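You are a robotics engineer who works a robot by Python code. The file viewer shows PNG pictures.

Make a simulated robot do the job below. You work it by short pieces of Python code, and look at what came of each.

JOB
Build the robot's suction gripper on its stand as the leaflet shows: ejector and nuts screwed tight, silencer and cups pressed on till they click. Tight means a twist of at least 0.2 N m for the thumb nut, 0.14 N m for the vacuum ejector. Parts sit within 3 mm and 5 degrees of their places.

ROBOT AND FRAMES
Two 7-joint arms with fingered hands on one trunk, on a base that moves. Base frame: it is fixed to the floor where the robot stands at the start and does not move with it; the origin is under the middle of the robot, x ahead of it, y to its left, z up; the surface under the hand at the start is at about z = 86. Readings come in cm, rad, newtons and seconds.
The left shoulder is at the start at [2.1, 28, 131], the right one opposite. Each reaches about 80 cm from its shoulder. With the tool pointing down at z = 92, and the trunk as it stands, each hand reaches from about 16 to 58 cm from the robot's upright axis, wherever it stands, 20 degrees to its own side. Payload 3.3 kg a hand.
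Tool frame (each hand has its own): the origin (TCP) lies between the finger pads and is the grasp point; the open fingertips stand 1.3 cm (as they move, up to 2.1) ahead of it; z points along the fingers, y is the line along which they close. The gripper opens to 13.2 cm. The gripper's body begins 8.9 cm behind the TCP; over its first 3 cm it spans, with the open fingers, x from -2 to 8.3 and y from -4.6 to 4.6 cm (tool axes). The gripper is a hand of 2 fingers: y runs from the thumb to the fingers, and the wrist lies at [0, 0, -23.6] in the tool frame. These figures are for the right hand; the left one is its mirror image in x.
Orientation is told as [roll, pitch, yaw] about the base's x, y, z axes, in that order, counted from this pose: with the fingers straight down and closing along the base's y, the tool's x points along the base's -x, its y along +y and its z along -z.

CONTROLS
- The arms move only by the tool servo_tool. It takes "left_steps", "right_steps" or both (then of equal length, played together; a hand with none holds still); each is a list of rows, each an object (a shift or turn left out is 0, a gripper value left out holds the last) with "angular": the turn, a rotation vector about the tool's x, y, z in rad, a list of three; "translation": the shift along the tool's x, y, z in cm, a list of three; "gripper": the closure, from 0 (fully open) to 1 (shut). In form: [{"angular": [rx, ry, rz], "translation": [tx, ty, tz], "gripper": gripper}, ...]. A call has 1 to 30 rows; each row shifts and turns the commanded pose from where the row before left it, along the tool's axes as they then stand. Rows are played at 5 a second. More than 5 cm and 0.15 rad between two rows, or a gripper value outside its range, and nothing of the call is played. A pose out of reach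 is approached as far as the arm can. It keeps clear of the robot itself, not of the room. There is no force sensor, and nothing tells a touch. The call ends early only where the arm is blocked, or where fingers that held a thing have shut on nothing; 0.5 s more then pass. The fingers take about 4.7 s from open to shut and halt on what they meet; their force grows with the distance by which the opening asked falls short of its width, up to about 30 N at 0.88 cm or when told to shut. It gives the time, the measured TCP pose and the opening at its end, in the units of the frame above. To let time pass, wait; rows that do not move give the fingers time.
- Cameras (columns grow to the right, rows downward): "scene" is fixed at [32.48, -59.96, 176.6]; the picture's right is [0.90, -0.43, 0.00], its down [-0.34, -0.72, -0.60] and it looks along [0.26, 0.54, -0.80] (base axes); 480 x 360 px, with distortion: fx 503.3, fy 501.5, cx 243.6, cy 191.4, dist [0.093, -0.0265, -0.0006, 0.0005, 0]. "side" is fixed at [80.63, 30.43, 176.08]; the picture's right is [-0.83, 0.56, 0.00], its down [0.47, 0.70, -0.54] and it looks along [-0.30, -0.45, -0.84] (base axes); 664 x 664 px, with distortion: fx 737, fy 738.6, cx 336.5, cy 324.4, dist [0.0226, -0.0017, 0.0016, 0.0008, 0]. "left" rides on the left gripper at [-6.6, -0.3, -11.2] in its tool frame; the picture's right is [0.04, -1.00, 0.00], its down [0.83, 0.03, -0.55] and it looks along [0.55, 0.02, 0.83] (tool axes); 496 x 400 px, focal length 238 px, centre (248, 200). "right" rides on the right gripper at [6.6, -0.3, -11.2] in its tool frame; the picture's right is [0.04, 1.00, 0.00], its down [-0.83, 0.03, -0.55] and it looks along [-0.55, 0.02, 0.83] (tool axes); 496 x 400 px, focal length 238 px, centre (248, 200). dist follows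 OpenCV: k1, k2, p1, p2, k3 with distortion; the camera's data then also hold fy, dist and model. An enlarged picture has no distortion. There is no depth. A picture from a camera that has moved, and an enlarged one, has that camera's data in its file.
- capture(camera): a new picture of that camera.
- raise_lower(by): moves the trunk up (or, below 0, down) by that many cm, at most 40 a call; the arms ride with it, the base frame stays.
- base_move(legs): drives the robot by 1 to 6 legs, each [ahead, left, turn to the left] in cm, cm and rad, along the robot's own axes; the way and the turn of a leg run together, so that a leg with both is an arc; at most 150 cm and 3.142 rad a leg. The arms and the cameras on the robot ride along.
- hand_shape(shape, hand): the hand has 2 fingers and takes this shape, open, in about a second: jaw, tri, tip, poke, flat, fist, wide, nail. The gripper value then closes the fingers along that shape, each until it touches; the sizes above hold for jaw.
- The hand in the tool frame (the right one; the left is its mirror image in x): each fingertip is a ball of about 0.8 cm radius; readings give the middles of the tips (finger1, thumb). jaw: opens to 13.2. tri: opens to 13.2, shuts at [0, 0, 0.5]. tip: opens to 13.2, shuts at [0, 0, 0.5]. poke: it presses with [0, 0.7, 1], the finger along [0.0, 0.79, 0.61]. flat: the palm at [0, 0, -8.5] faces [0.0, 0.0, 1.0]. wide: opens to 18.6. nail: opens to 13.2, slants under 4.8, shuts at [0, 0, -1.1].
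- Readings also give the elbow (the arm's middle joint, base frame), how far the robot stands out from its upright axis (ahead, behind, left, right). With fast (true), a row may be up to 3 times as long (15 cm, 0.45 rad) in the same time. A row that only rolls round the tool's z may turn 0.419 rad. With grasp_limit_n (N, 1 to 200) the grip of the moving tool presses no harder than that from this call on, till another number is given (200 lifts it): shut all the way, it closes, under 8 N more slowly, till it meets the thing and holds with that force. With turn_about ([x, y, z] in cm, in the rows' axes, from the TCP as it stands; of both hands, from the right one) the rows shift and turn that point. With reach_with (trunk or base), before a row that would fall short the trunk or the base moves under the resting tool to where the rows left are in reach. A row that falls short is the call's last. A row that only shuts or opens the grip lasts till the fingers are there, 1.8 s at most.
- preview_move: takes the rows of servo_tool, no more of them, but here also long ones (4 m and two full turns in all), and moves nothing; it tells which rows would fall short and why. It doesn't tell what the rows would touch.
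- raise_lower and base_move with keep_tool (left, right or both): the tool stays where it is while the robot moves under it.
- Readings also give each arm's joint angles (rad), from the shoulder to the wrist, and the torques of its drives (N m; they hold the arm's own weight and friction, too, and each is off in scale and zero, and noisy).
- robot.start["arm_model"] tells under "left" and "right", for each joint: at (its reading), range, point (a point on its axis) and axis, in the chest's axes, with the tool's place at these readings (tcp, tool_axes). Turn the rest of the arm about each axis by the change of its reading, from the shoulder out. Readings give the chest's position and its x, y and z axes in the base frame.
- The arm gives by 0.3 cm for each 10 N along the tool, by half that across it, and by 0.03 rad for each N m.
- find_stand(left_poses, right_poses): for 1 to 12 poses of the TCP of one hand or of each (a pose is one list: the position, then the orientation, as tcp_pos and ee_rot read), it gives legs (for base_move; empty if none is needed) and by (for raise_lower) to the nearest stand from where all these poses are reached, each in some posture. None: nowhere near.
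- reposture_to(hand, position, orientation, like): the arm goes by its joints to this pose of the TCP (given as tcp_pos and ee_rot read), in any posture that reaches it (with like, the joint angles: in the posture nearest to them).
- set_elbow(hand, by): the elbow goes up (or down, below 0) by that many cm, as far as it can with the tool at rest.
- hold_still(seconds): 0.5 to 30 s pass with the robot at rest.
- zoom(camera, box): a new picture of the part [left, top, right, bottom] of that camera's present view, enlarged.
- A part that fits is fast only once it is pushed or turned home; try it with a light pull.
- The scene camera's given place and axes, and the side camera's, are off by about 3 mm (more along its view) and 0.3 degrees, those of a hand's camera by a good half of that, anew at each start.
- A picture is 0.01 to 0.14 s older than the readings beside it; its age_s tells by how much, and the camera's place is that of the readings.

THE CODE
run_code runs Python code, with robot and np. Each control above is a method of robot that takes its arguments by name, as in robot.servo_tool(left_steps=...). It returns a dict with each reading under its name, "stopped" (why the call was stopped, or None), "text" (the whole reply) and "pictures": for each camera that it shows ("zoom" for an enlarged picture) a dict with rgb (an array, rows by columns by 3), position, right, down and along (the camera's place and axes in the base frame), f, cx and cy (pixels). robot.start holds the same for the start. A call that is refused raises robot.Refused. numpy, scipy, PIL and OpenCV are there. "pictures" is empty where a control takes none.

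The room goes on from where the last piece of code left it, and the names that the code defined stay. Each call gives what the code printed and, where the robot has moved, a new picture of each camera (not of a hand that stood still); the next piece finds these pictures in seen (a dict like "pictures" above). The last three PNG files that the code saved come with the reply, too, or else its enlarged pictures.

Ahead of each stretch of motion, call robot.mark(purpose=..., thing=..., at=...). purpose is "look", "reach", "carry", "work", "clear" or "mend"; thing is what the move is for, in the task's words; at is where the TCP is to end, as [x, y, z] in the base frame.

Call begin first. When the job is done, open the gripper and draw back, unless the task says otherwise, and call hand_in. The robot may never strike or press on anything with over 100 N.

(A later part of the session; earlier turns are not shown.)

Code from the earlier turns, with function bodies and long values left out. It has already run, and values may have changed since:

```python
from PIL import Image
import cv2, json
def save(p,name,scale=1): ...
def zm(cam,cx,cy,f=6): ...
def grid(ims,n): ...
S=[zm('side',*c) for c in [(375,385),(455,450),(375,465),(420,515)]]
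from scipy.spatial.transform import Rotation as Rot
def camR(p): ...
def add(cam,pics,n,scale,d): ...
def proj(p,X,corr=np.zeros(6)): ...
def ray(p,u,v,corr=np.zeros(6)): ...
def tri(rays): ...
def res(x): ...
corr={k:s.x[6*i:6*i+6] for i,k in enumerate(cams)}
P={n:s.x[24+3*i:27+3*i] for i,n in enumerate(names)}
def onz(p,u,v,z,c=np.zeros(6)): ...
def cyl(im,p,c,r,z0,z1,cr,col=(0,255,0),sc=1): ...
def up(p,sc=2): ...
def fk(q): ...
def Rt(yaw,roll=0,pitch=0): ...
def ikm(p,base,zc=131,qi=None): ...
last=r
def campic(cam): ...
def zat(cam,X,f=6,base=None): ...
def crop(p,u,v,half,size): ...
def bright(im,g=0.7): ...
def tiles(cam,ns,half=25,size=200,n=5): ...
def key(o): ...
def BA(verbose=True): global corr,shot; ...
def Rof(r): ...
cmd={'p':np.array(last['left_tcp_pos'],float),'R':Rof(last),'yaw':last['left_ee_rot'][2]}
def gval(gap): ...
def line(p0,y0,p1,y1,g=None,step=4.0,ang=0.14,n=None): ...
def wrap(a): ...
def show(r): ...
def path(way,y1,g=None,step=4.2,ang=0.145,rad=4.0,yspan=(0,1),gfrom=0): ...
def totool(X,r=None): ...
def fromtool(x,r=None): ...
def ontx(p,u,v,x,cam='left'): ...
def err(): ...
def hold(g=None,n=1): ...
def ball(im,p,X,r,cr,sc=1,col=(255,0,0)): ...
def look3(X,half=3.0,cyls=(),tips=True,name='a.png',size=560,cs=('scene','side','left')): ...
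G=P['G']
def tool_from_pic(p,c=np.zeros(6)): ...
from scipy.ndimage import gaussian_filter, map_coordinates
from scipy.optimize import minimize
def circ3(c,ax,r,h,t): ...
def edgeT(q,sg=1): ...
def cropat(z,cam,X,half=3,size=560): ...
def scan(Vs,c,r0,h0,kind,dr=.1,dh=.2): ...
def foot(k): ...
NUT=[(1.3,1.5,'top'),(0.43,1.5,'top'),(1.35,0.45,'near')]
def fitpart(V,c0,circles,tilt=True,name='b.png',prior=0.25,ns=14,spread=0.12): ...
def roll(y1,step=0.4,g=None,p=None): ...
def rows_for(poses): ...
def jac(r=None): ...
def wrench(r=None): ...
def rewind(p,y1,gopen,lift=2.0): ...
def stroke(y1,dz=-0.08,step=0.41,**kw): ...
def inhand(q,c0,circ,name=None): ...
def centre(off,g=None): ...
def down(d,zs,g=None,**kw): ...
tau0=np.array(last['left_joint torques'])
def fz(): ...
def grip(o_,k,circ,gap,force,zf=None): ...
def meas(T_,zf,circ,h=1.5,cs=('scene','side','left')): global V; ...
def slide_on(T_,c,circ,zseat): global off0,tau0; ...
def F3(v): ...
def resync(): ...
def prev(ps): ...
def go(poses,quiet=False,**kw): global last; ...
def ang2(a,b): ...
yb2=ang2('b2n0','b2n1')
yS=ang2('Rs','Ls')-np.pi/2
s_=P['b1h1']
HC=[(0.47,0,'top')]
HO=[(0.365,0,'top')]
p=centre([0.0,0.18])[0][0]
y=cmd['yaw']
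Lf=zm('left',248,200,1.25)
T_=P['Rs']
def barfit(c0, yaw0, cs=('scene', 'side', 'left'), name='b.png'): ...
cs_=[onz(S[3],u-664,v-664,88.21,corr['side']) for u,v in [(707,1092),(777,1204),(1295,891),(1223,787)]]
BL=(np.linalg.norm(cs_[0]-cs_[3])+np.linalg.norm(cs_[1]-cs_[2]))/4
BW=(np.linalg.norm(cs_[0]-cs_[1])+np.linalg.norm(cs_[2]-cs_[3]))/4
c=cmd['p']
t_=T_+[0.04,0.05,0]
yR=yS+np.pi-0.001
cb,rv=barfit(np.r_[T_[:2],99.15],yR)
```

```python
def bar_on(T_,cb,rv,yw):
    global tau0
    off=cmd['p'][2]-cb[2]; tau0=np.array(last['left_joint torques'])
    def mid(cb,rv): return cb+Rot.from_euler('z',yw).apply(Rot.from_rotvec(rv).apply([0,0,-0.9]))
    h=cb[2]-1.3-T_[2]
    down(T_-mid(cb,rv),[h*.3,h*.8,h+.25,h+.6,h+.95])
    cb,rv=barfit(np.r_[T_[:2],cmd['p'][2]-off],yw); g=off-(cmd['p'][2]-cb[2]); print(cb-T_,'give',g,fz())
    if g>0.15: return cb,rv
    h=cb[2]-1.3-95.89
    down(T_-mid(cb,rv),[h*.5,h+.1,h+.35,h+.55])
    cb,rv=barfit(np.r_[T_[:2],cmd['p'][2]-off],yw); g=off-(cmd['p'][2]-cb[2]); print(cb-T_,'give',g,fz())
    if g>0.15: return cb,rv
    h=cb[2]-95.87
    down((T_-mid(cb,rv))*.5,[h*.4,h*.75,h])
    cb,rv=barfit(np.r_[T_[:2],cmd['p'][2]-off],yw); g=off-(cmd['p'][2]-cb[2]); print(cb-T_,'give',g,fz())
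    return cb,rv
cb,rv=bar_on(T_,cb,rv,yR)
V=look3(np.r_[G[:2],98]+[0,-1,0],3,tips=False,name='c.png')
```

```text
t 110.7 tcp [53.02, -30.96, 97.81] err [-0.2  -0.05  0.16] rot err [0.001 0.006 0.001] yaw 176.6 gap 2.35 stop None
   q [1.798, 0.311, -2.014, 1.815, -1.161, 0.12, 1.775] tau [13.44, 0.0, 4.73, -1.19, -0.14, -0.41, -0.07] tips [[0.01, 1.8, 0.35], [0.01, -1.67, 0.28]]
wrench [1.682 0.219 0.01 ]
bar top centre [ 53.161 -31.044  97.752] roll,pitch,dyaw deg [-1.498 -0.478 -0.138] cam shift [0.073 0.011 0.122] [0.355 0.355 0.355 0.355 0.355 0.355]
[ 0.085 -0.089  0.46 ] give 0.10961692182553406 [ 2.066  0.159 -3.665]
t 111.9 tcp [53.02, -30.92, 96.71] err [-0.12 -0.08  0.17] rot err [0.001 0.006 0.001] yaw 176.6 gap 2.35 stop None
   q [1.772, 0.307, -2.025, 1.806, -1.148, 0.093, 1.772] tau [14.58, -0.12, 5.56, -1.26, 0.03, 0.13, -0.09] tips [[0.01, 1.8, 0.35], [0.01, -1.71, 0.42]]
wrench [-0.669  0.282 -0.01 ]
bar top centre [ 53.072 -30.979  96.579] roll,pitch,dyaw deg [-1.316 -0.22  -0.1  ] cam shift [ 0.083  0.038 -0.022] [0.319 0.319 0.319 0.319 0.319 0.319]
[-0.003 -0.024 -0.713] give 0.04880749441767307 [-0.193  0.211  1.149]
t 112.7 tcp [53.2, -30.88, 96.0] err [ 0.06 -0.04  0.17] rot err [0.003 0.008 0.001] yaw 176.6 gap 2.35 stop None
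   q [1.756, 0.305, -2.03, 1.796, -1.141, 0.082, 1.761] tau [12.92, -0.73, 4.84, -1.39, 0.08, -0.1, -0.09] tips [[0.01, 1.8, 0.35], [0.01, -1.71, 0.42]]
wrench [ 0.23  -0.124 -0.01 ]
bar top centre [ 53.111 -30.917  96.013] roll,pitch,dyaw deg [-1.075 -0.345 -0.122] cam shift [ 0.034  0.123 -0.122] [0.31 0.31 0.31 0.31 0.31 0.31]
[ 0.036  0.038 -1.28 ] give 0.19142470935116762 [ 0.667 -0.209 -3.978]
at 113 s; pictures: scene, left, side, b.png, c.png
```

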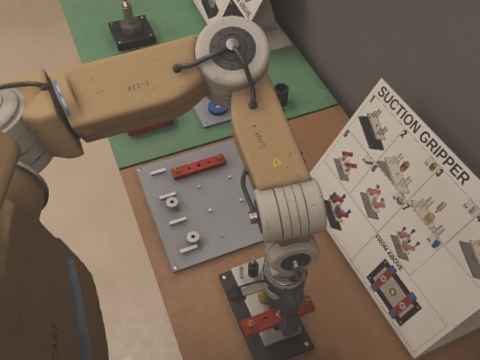

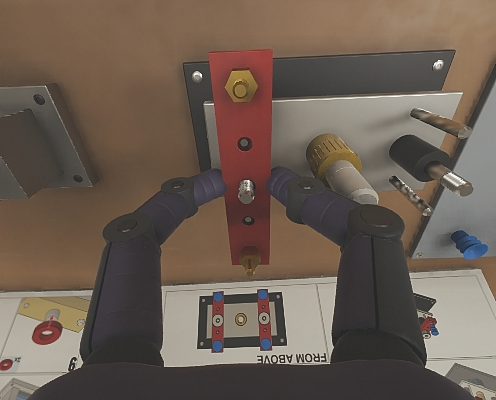

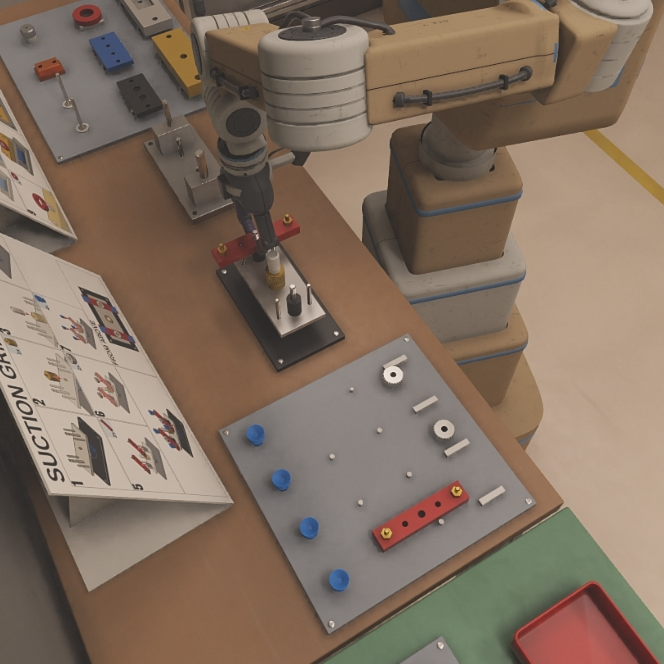

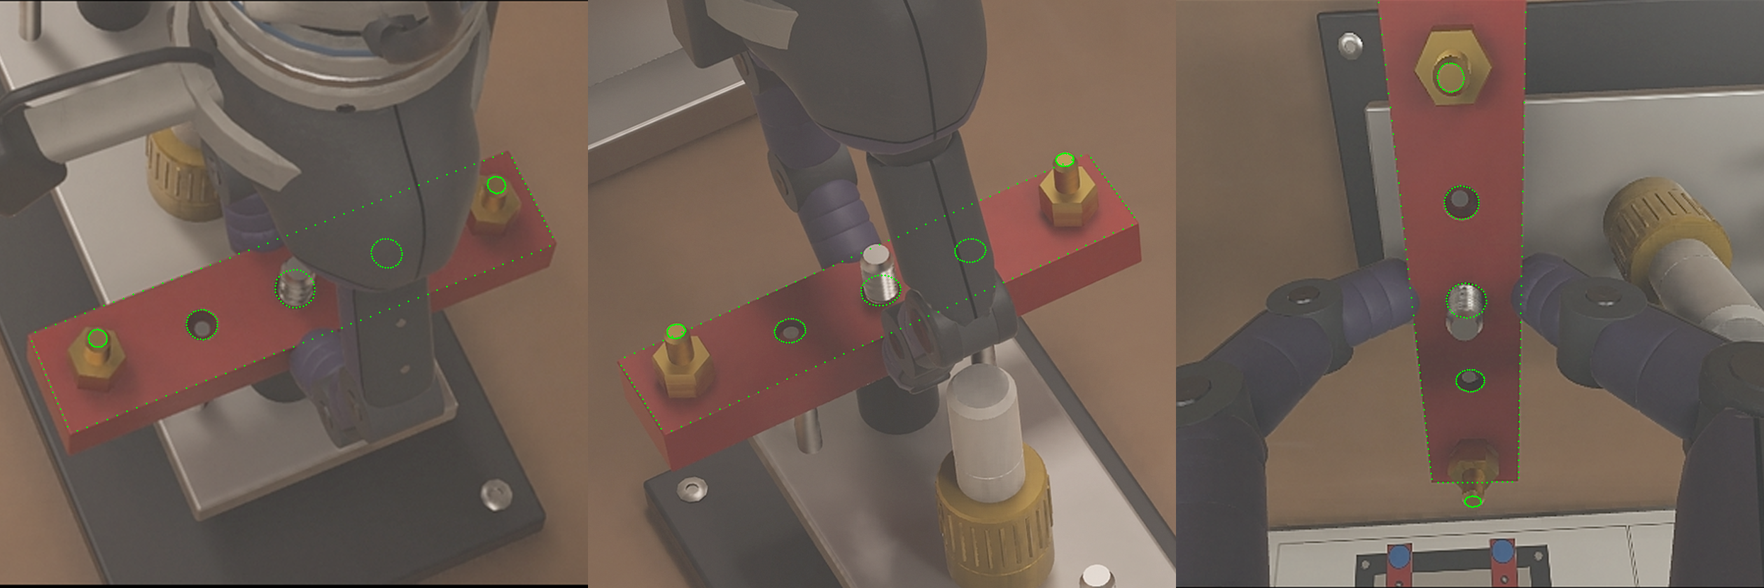

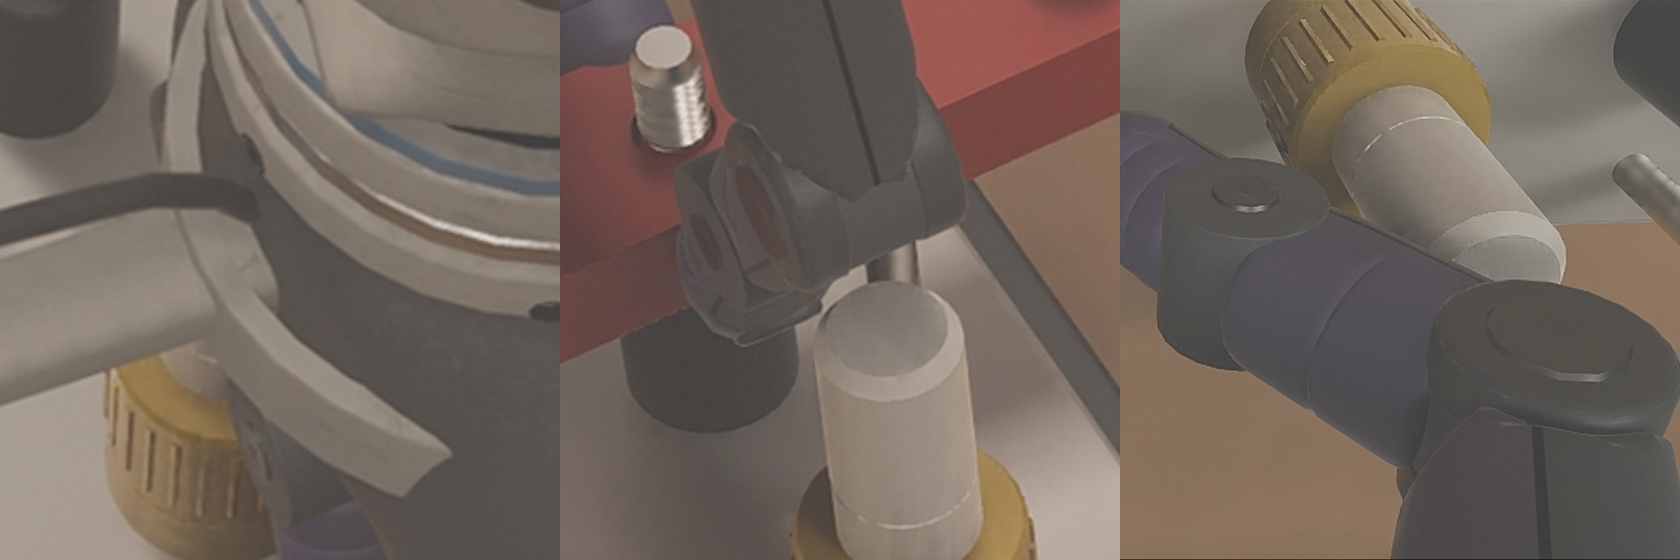

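```python
robot.mark(purpose='clear',thing='red cross bar',at=F3(np.r_[cmd['p'][:2],101]))
p=cmd['p']+[0,-0.08,0]
go([(p,cmd['yaw'],None),(p,cmd['yaw'],gval(2.85))]); print(wrench())
s_=P['b2h1']; robot.mark(purpose='reach',thing='red cross bar',at=F3(np.r_[s_[:2],88.3]))
c=cmd['p']; t_=s_+[0.1,-0.12,0]
ps=path([[c[0],c[1],102.3],[c[0]+2,-12,101],[t_[0],t_[1],95.5],[t_[0],t_[1],89.3]],yb2,g=gval(3.6),rad=2.2,gfrom=0.2,yspan=(.1,.9)); print(len(ps))
go(ps)
V=look3(s_,6,[(s_,.44,88.21,88.21)])
oo=[]
for k,ci in (('b2h1',HC),('b2h2',HO),('b2h0',HO)):
    q=look3(P[k],1.5,tips=False,name='b.png',cs=('left',),size=280)[0]; oo.append(inhand(q,P[k],ci,'b.png'))
print(np.array(oo),tool_from_pic(q)[0])
Image.open('a.png').save('c.png')
cb,rv=barfit(np.r_[P['Rs'][:2],95.9],yS,cs=('scene','side')); print(cb-P['Rs'])
```

```text
t 113.6 tcp [53.01, -31.17, 95.84] err [-0.13 -0.25  0.01] rot err [0.004 0.008 0.002] yaw 176.6 gap 2.73 stop None
   q [1.752, 0.302, -2.032, 1.791, -1.14, 0.08, 1.761] tau [13.44, -1.17, 4.61, -0.82, 0.03, -0.09, -0.04] tips [[-0.06, 2.06, 0.5], [0.01, -2.14, 0.3]]
[0.227 0.033 0.04 ]
28
t 120.4 tcp [55.44, 11.36, 89.41] err [-0.29 -0.1   0.11] rot err [ 0.003 -0.001  0.004] yaw -3.4 gap 3.56 stop None
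   q [1.742, 1.51, -2.231, 1.646, -1.075, -0.031, -2.719] tau [5.84, -2.32, 4.7, -0.52, 0.04, -0.11, -0.04] tips [[-0.05, 2.66, 0.54], [0.01, -2.54, 0.49]]
fit foot [55.549 11.47  88.201] axis [-0.  0.  1.] scores [0.621 0.621 0.621 0.621 0.621]
fit foot [57.99  11.319 88.397] axis [-0. -0.  1.] scores [0.626 0.626 0.626 0.626 0.626]
fit foot [53.304 11.598 88.385] axis [ 0. -0.  1.] scores [0.604 0.604 0.604 0.604 0.604]
[[-0.081  0.083  0.5  ]
 [-2.458  0.085  0.502]
 [ 2.296  0.082  0.499]] [55.469 11.39  89.317]
bar top centre [ 53.101 -30.932  95.98 ] roll,pitch,dyaw deg [ 0.018 -0.082 -0.135] cam shift [-0.001  0.     0.001] [0.453 0.453 0.453 0.453 0.453 0.453]
[ 0.026  0.022 -1.312]
at 120 s; pictures: scene, left, side, c.png, b.png
```

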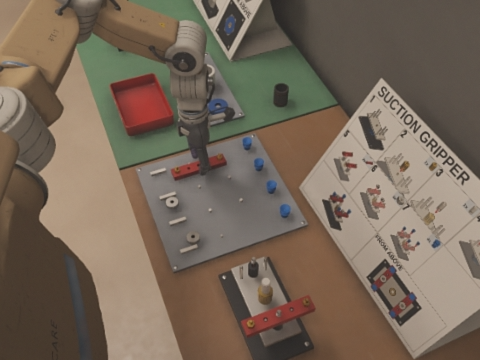

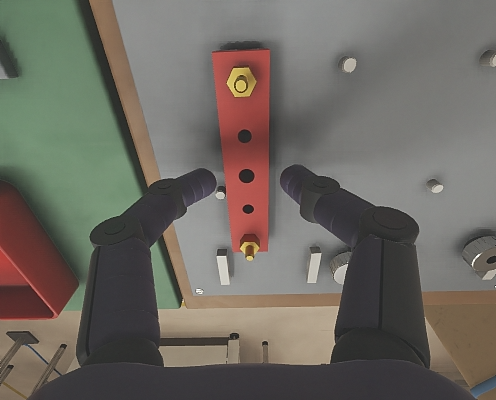

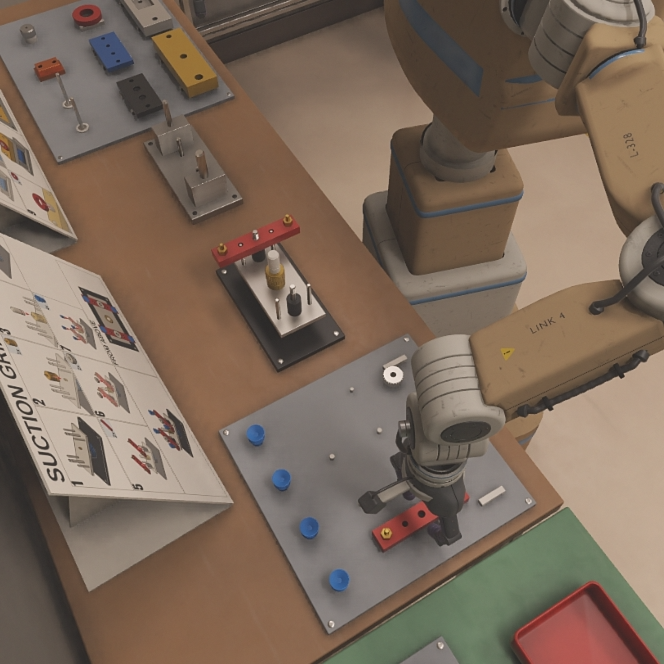

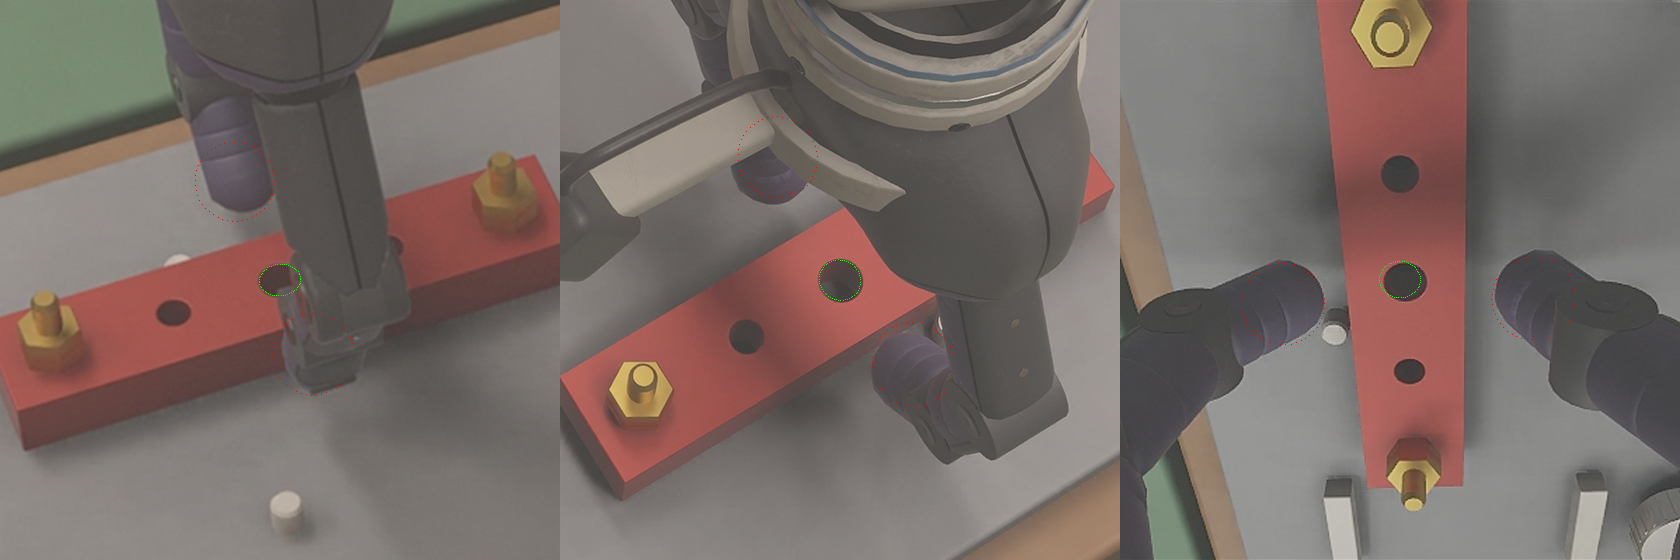

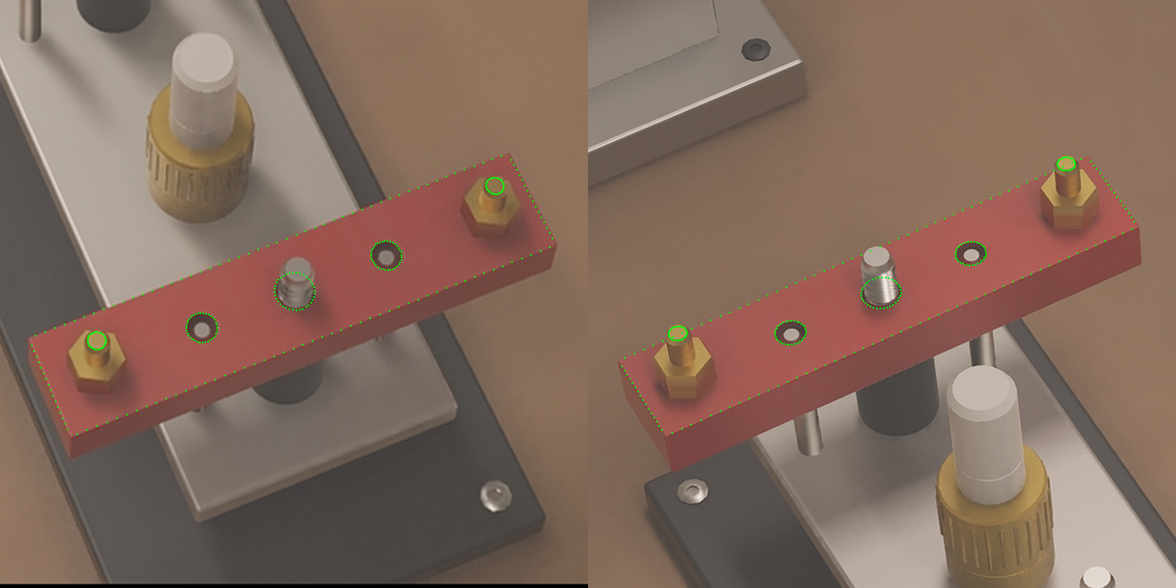

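```python
p=centre([-0.08,0.083])[0][0]; y=cmd['yaw']
go([(p+[0,0,-.5],y,None),(p+[0,0,-.9],y,None),(p+[0,0,-1.1],y,None),(p+[0,0,-1.1],y,1.0)],grasp_limit_n=30); print(wrench())
if 2.0<last['left_finger_gap']<2.7:
    T_=P['Ls']; robot.mark(purpose='carry',thing='red cross bar',at=[float(T_[0]),float(T_[1]),95.9])
    c=cmd['p']; t_=T_+[0.08,0.08,0]
    go(path([[c[0],c[1],94],[54.3,-12,100.8],[t_[0],t_[1],100.8],[t_[0],t_[1],99.1]],yS,rad=2.5))
    cb,rv=barfit(np.r_[T_[:2],99.2],yS); print(cb-T_)
```

```text
t 122.5 tcp [55.64, 11.34, 88.31] err [-0.17 -0.17  0.11] rot err [0.003 0.001 0.004] yaw -3.4 gap 2.23 stop None
   q [1.702, 1.485, -2.248, 1.621, -1.016, -0.023, -2.716] tau [6.66, -1.98, 5.15, -0.65, 0.09, 0.03, -0.16] tips [[-0.02, 1.89, 0.48], [0.04, -1.69, 0.39]]
[-0.046 -0.309 -0.08 ]
t 125.5 tcp [53.7, -20.16, 99.19] err [-0.09 -0.06  0.09] rot err [0.005 0.001 0.003] yaw -3.4 gap 2.26 stop None
   q [1.89, 0.672, -2.07, 2.091, -1.197, 0.063, -1.475] tau [12.13, -1.48, 5.28, -1.26, 0.12, -0.13, -0.07] tips [[-0.02, 1.89, 0.48], [0.01, -1.74, 0.34]]
bar top centre [ 53.614 -19.997  99.254] roll,pitch,dyaw deg [-0.861 -0.439  0.041] cam shift [-0.012 -0.063  0.069] [0.394 0.393 0.393 0.393 0.393 0.393]
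[-0.098  0.186  1.956]
at 126 s; pictures: scene, left, side, b.png
```

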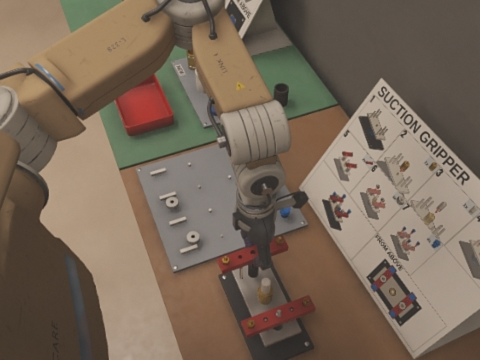

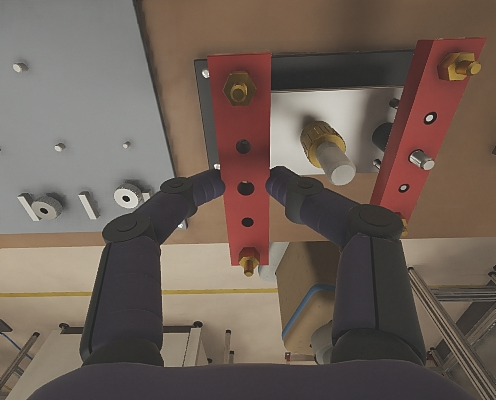

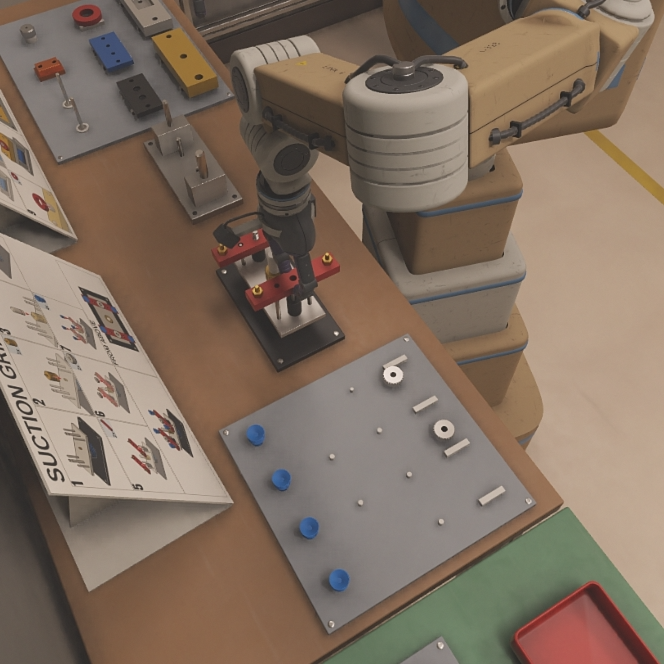

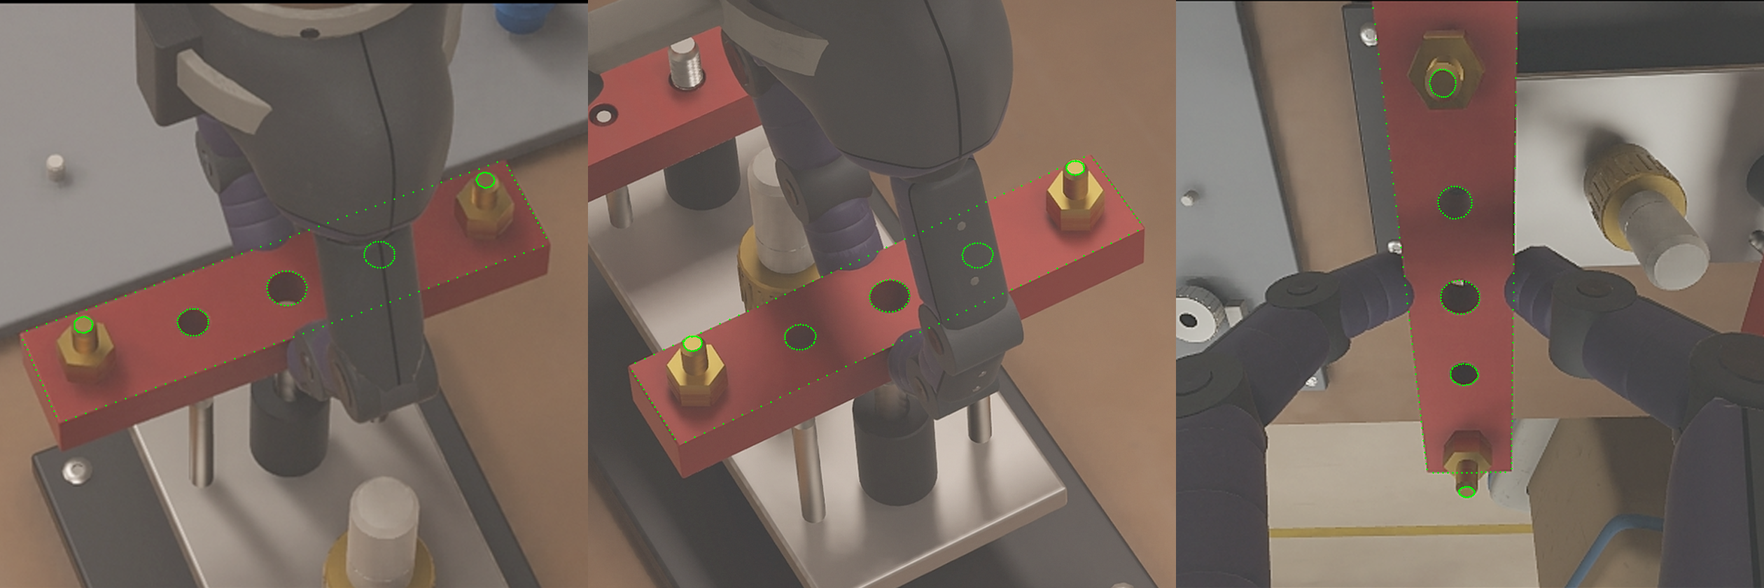

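```python
def bar_on(T_,cb,rv,yw):
    global tau0
    off=cmd['p'][2]-cb[2]; tau0=np.array(last['left_joint torques'])
    def mid(cb,rv): return cb+Rot.from_euler('z',yw).apply(Rot.from_rotvec(rv).apply([0,0,-0.9]))
    h=cb[2]-1.4-T_[2]
    down(T_-mid(cb,rv),[h*.3,h*.7,h+.15,h+.55,h+.95])
    cb,rv=barfit(np.r_[T_[:2],cmd['p'][2]-off],yw); g=off-(cmd['p'][2]-cb[2]); print(cb-T_,'give',g,fz())
    if g>0.2: return cb,rv
    h=cb[2]-1.4-95.89
    down((T_-mid(cb,rv))*.8,[h*.5,h+.1,h+.35,h+.6])
    cb,rv=barfit(np.r_[T_[:2],cmd['p'][2]-off],yw); g=off-(cmd['p'][2]-cb[2]); print(cb-T_,'give',g,fz())
    if g>0.2: return cb,rv
    h=cb[2]-95.96
    down((T_-mid(cb,rv))*.5,[h*.4,h*.75,h])
    cb,rv=barfit(np.r_[T_[:2],cmd['p'][2]-off],yw); g=off-(cmd['p'][2]-cb[2]); print(cb-T_,'give',g,fz())
    return cb,rv
cb,rv=bar_on(T_,cb,rv,yS)
```

```text
t 126.8 tcp [53.63, -20.46, 97.69] err [-0.25 -0.18  0.1 ] rot err [0.003 0.001 0.003] yaw -3.4 gap 2.26 stop None
   q [1.845, 0.66, -2.082, 2.063, -1.175, 0.026, -1.491] tau [12.57, -1.52, 5.07, -0.55, 0.1, -0.12, -0.07] tips [[-0.02, 1.89, 0.48], [0.01, -1.74, 0.34]]
wrench [ 0.317 -0.177  0.01 ]
bar top centre [ 53.706 -20.211  97.726] roll,pitch,dyaw deg [-0.978 -0.41  -0.021] cam shift [ 0.005 -0.009  0.048] [0.397 0.397 0.397 0.397 0.397 0.397]
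[-0.006 -0.028  0.427] give -0.022660686665403773 [-0.1    0.089  0.32 ]
t 128.1 tcp [53.81, -20.25, 96.66] err [-0.08 -0.01  0.1 ] rot err [ 0.003 -0.001  0.003] yaw -3.4 gap 2.26 stop None
   q [1.817, 0.66, -2.091, 2.054, -1.161, -0.003, -1.501] tau [12.44, -1.17, 4.9, -0.63, -0.08, 0.04, -0.11] tips [[-0.02, 1.89, 0.48], [0.01, -1.74, 0.34]]
wrench [-0.278  0.496 -0.03 ]
bar top centre [ 53.656 -20.105  96.631] roll,pitch,dyaw deg [-0.964 -0.479 -0.046] cam shift [-0.113 -0.014 -0.031] [0.363 0.363 0.363 0.363 0.363 0.363]
[-0.056  0.078 -0.668] give -0.08191417555769931 [-0.67   0.757  0.933]
t 129.0 tcp [53.75, -20.34, 95.98] err [-0.16 -0.07  0.09] rot err [ 0.004 -0.    -0.001] yaw -3.4 gap 2.27 stop None
   q [1.799, 0.651, -2.094, 2.037, -1.15, -0.014, -1.51] tau [12.2, -1.94, 4.97, -0.24, 0.25, 0.0, -0.06] tips [[-0.02, 1.89, 0.48], [0.01, -1.74, 0.34]]
wrench [-0.242 -0.593  0.02 ]
bar top centre [ 53.73  -20.217  96.067] roll,pitch,dyaw deg [-0.835 -0.373 -0.035] cam shift [-0.072  0.084  0.07 ] [0.348 0.348 0.348 0.348 0.348 0.348]
[ 0.017 -0.034 -1.231] give 0.025551196687160882 [-0.68  -0.337 -0.508]
at 129 s; pictures: scene, left, side, b.png
```

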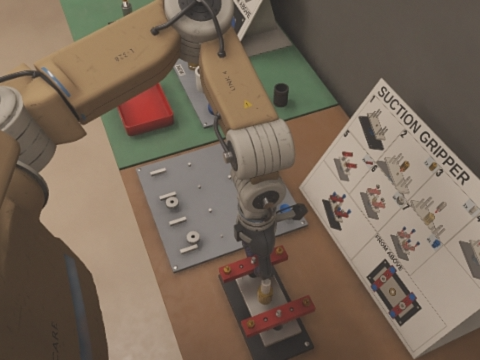

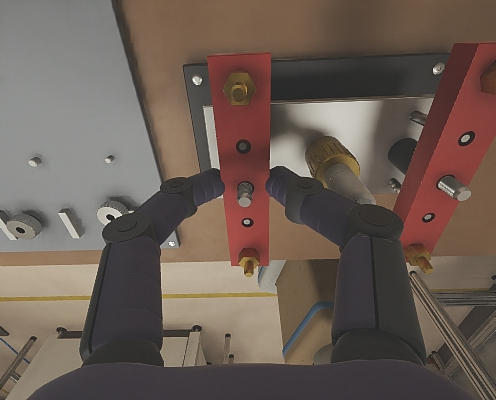

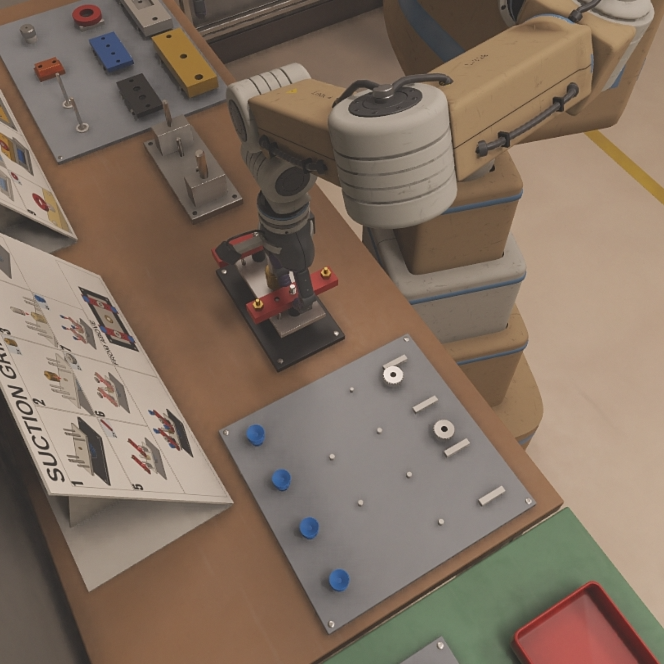

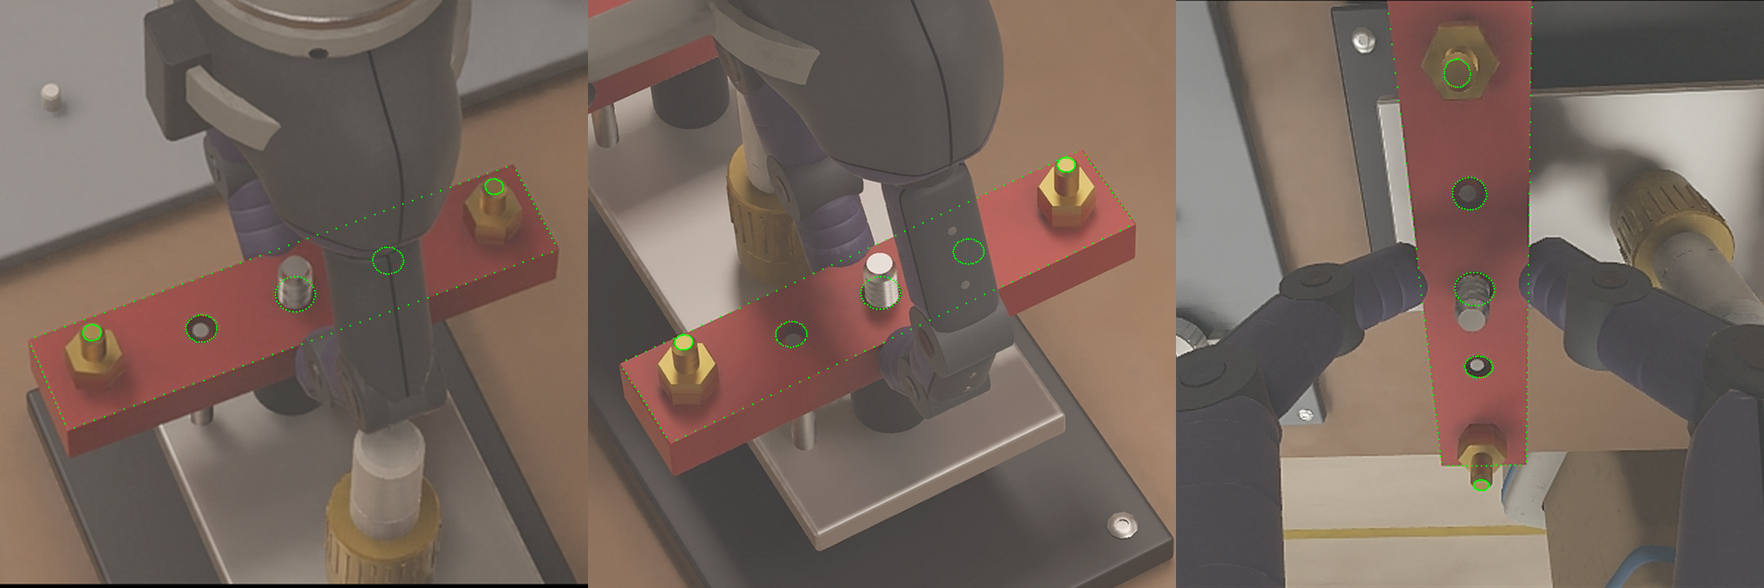

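```python
print([onz(S[0],u,v,87.45,corr['side'])[:2] for u,v in [(380,215),(510,148),(527,173)]],[onz(S[1],u-664,v,87.45,corr['side'])[:2] for u,v in [(929,338),(948,365),(1066,262),(1086,288)]])
robot.mark(purpose='clear',thing='red cross bar',at=F3(np.r_[cmd['p'][:2],100]))
p=cmd['p']+[0,0.08,-0.06]
go([(p,cmd['yaw'],None),(p,cmd['yaw'],gval(2.85))]); print(wrench())
s_=P['nutA']; robot.mark(purpose='reach',thing='thumb nut',at=F3(np.r_[s_[:2],88.35]))
c=cmd['p']; t_=s_+[0.12,-0.1,0]
ps=path([[c[0],c[1],101],[52,-12,99.5],[t_[0],t_[1],93],[t_[0],t_[1],89.4]],np.radians(62),g=gval(3.7),rad=2.0,gfrom=0.25,yspan=(.22,.9)); print(len(ps))
go(ps)
V=look3(foot('nutA')+[0,0,1.2],4,[(s_,1.3,87.35,88.41)])
o_=inhand(V[2],foot('nutA'),NUT,'c.png'); print(o_,tool_from_pic(V[2])[0]); Image.open('a.png').save('d.png')
cb,rv=barfit(np.r_[P['Ls'][:2],95.95],yS,cs=('scene','side')); print(cb-P['Ls'])
```

```text
[array([47.129, -8.075]), array([43.598, -7.841]), array([43.673, -7.088])] [array([48.004,  6.49 ]), array([48.051,  7.199]), array([44.463,  6.757]), array([44.491,  7.466])]
t 130.2 tcp [53.91, -20.38, 95.85] err [ 0.   -0.19  0.02] rot err [ 0.002 -0.002  0.002] yaw -3.4 gap 2.84 stop None
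   q [1.799, 0.656, -2.096, 2.04, -1.15, -0.017, -1.51] tau [11.67, -0.78, 4.9, -0.14, 0.15, 0.17, -0.08] tips [[0.02, 2.08, 0.45], [-0.04, -2.03, 0.34]]
[-0.917 -0.186  0.   ]
13
t 133.2 tcp [47.17, -5.84, 89.47] err [-0.1   0.02  0.07] rot err [ 0.007  0.004 -0.003] yaw 62.0 gap 3.72 stop None
   q [1.587, 1.199, -2.175, 2.264, -1.098, -0.363, -0.731] tau [8.29, -0.55, 4.34, 1.2, 0.13, -0.09, -0.07] tips [[0.02, 2.6, 0.5], [0.04, -2.68, 0.47]]
fit foot [47.071 -5.859 87.041] axis [-0.  0.  1.] scores [0.461 0.461 0.461 0.461 0.461]
[0.021 0.074 0.5  ] [47.107 -5.941 89.611]
bar top centre [ 53.74  -20.165  96.001] roll,pitch,dyaw deg [ 0.055 -0.037  0.094] cam shift [-0.    -0.    -0.001] [0.455 0.455 0.455 0.455 0.455 0.455]
[ 0.028  0.018 -1.298]
at 133 s; pictures: scene, left, side, c.png, d.png, b.png
```

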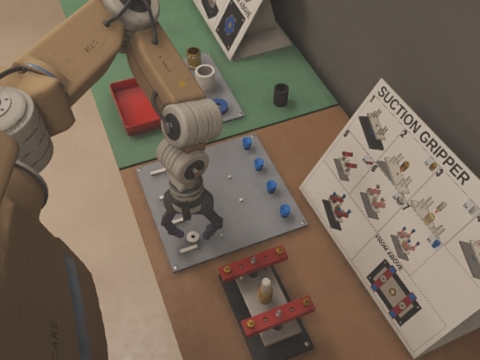

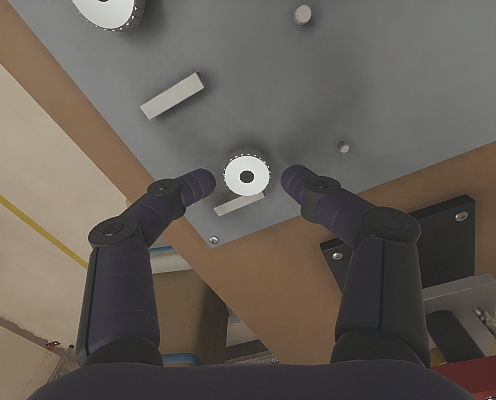

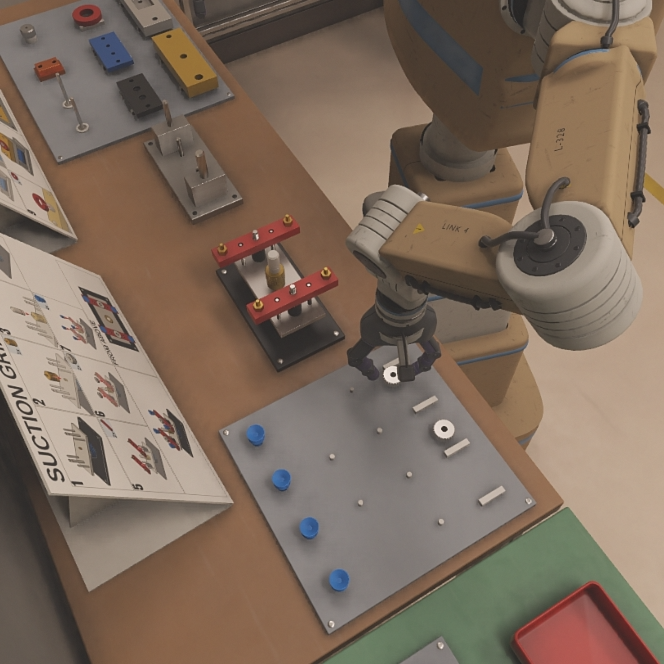

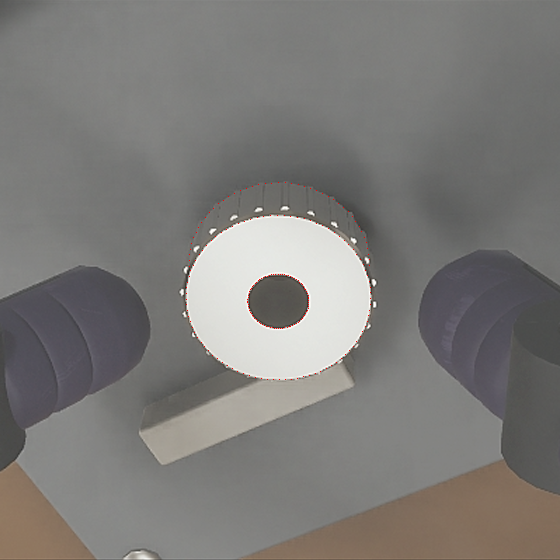

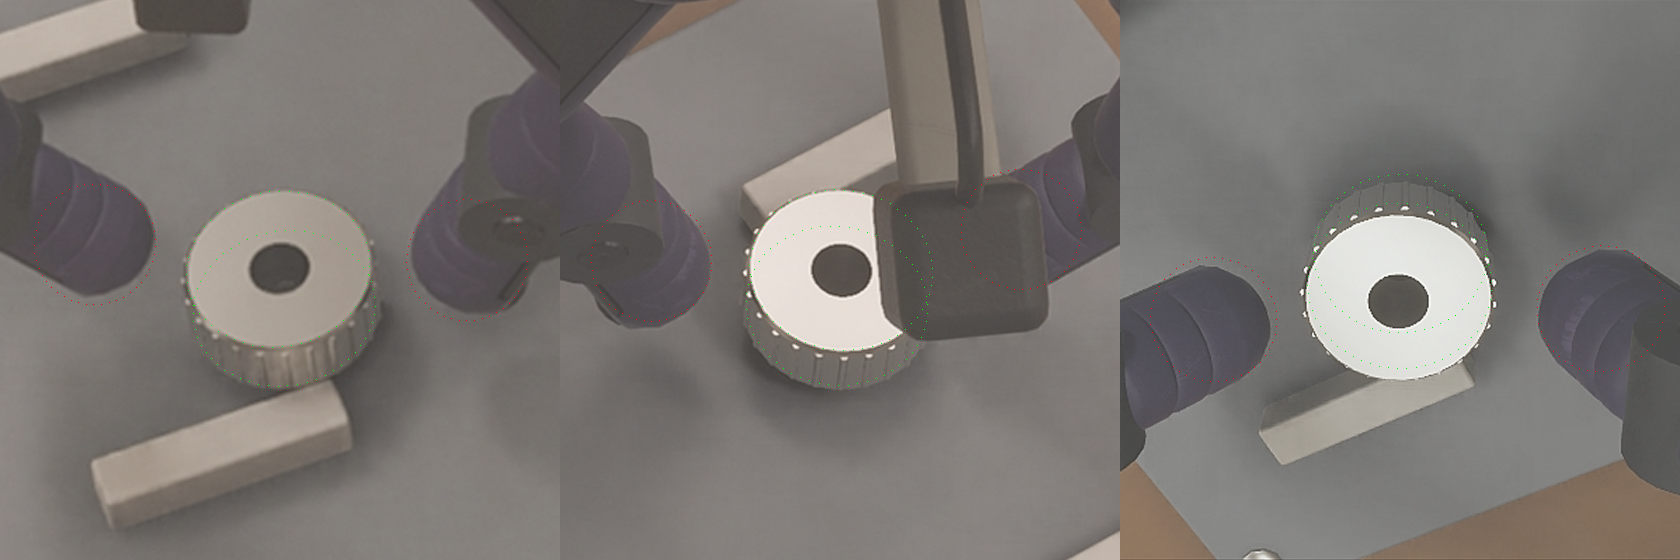

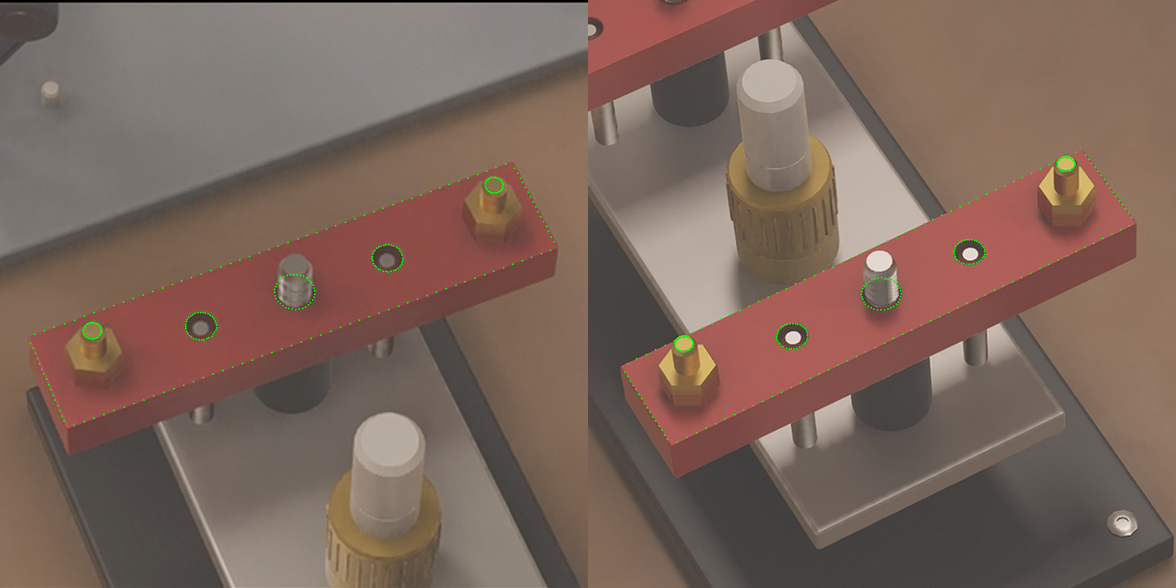

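```python
p=centre(o_+[-0.04,0,0])[0][0]; y=cmd['yaw']
go([(p+[0,0,-.5],y,None),(p+[0,0,-.95],y,None),(p+[0,0,-1.15],y,None),(p+[0,0,-1.15],y,1.0)],grasp_limit_n=12); print(wrench())
V=look3(foot('nutA')+[0,0,1.2],3,tips=False,cs=('scene','side')); c,ax=fitpart(V,foot('nutA'),NUT,name='c.png'); hgt=cmd['p'][2]-c[2]
if 2.0<last['left_finger_gap']<2.8 and ax[2]>0.998:
    T_=P['Rs']; robot.mark(purpose='carry',thing='thumb nut',at=[float(T_[0]),float(T_[1]),98.2])
    c=cmd['p']; t_=T_+[0.1,0.08,0]
    ps=path([[c[0],c[1],92.5],[54,-12,101],[t_[0],t_[1],102],[t_[0],t_[1],T_[2]+0.55+hgt]],np.radians(210),rad=2.5,yspan=(0.06,.92)); print(len(ps)); go(ps)
    V=look3(T_+[0,0,1.5],3,tips=False); c,ax=fitpart(V[:2],T_+[0,0,.55],NUT); print(c-T_)
```

```text
t 135.3 tcp [47.3, -5.85, 88.37] err [ 0.06 -0.02  0.12] rot err [ 0.006  0.003 -0.   ] yaw 62.0 gap 2.33 stop None
   q [1.546, 1.185, -2.18, 2.231, -1.054, -0.386, -0.761] tau [7.73, -0.99, 4.27, 1.42, 0.02, -0.03, -0.01] tips [[0.05, 2.0, 0.48], [-0.09, -1.85, 0.42]]
[-0.1    0.209  0.07 ]
fit foot [47.18  -5.759 86.916] axis [-0.012  0.011  1.   ] scores [0.459 0.459 0.459 0.459 0.459]
22
t 140.8 tcp [53.22, -31.07, 99.23] err [ 0.04 -0.2   0.05] rot err [ 0.002 -0.001 -0.003] yaw 210.0 gap 2.29 stop None
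   q [1.829, 0.321, -1.99, 1.84, -1.185, 0.136, 2.372] tau [13.4, 0.05, 4.77, -1.04, 0.13, -0.04, -0.15] tips [[0.05, 2.0, 0.48], [-0.09, -1.85, 0.42]]
fit foot [ 53.24  -31.049  97.686] axis [-0.006 -0.02   1.   ] scores [0.409 0.409 0.409 0.409 0.409]
[ 0.165 -0.094  0.393]
at 141 s; pictures: scene, left, side, c.png, a.png, b.png
```

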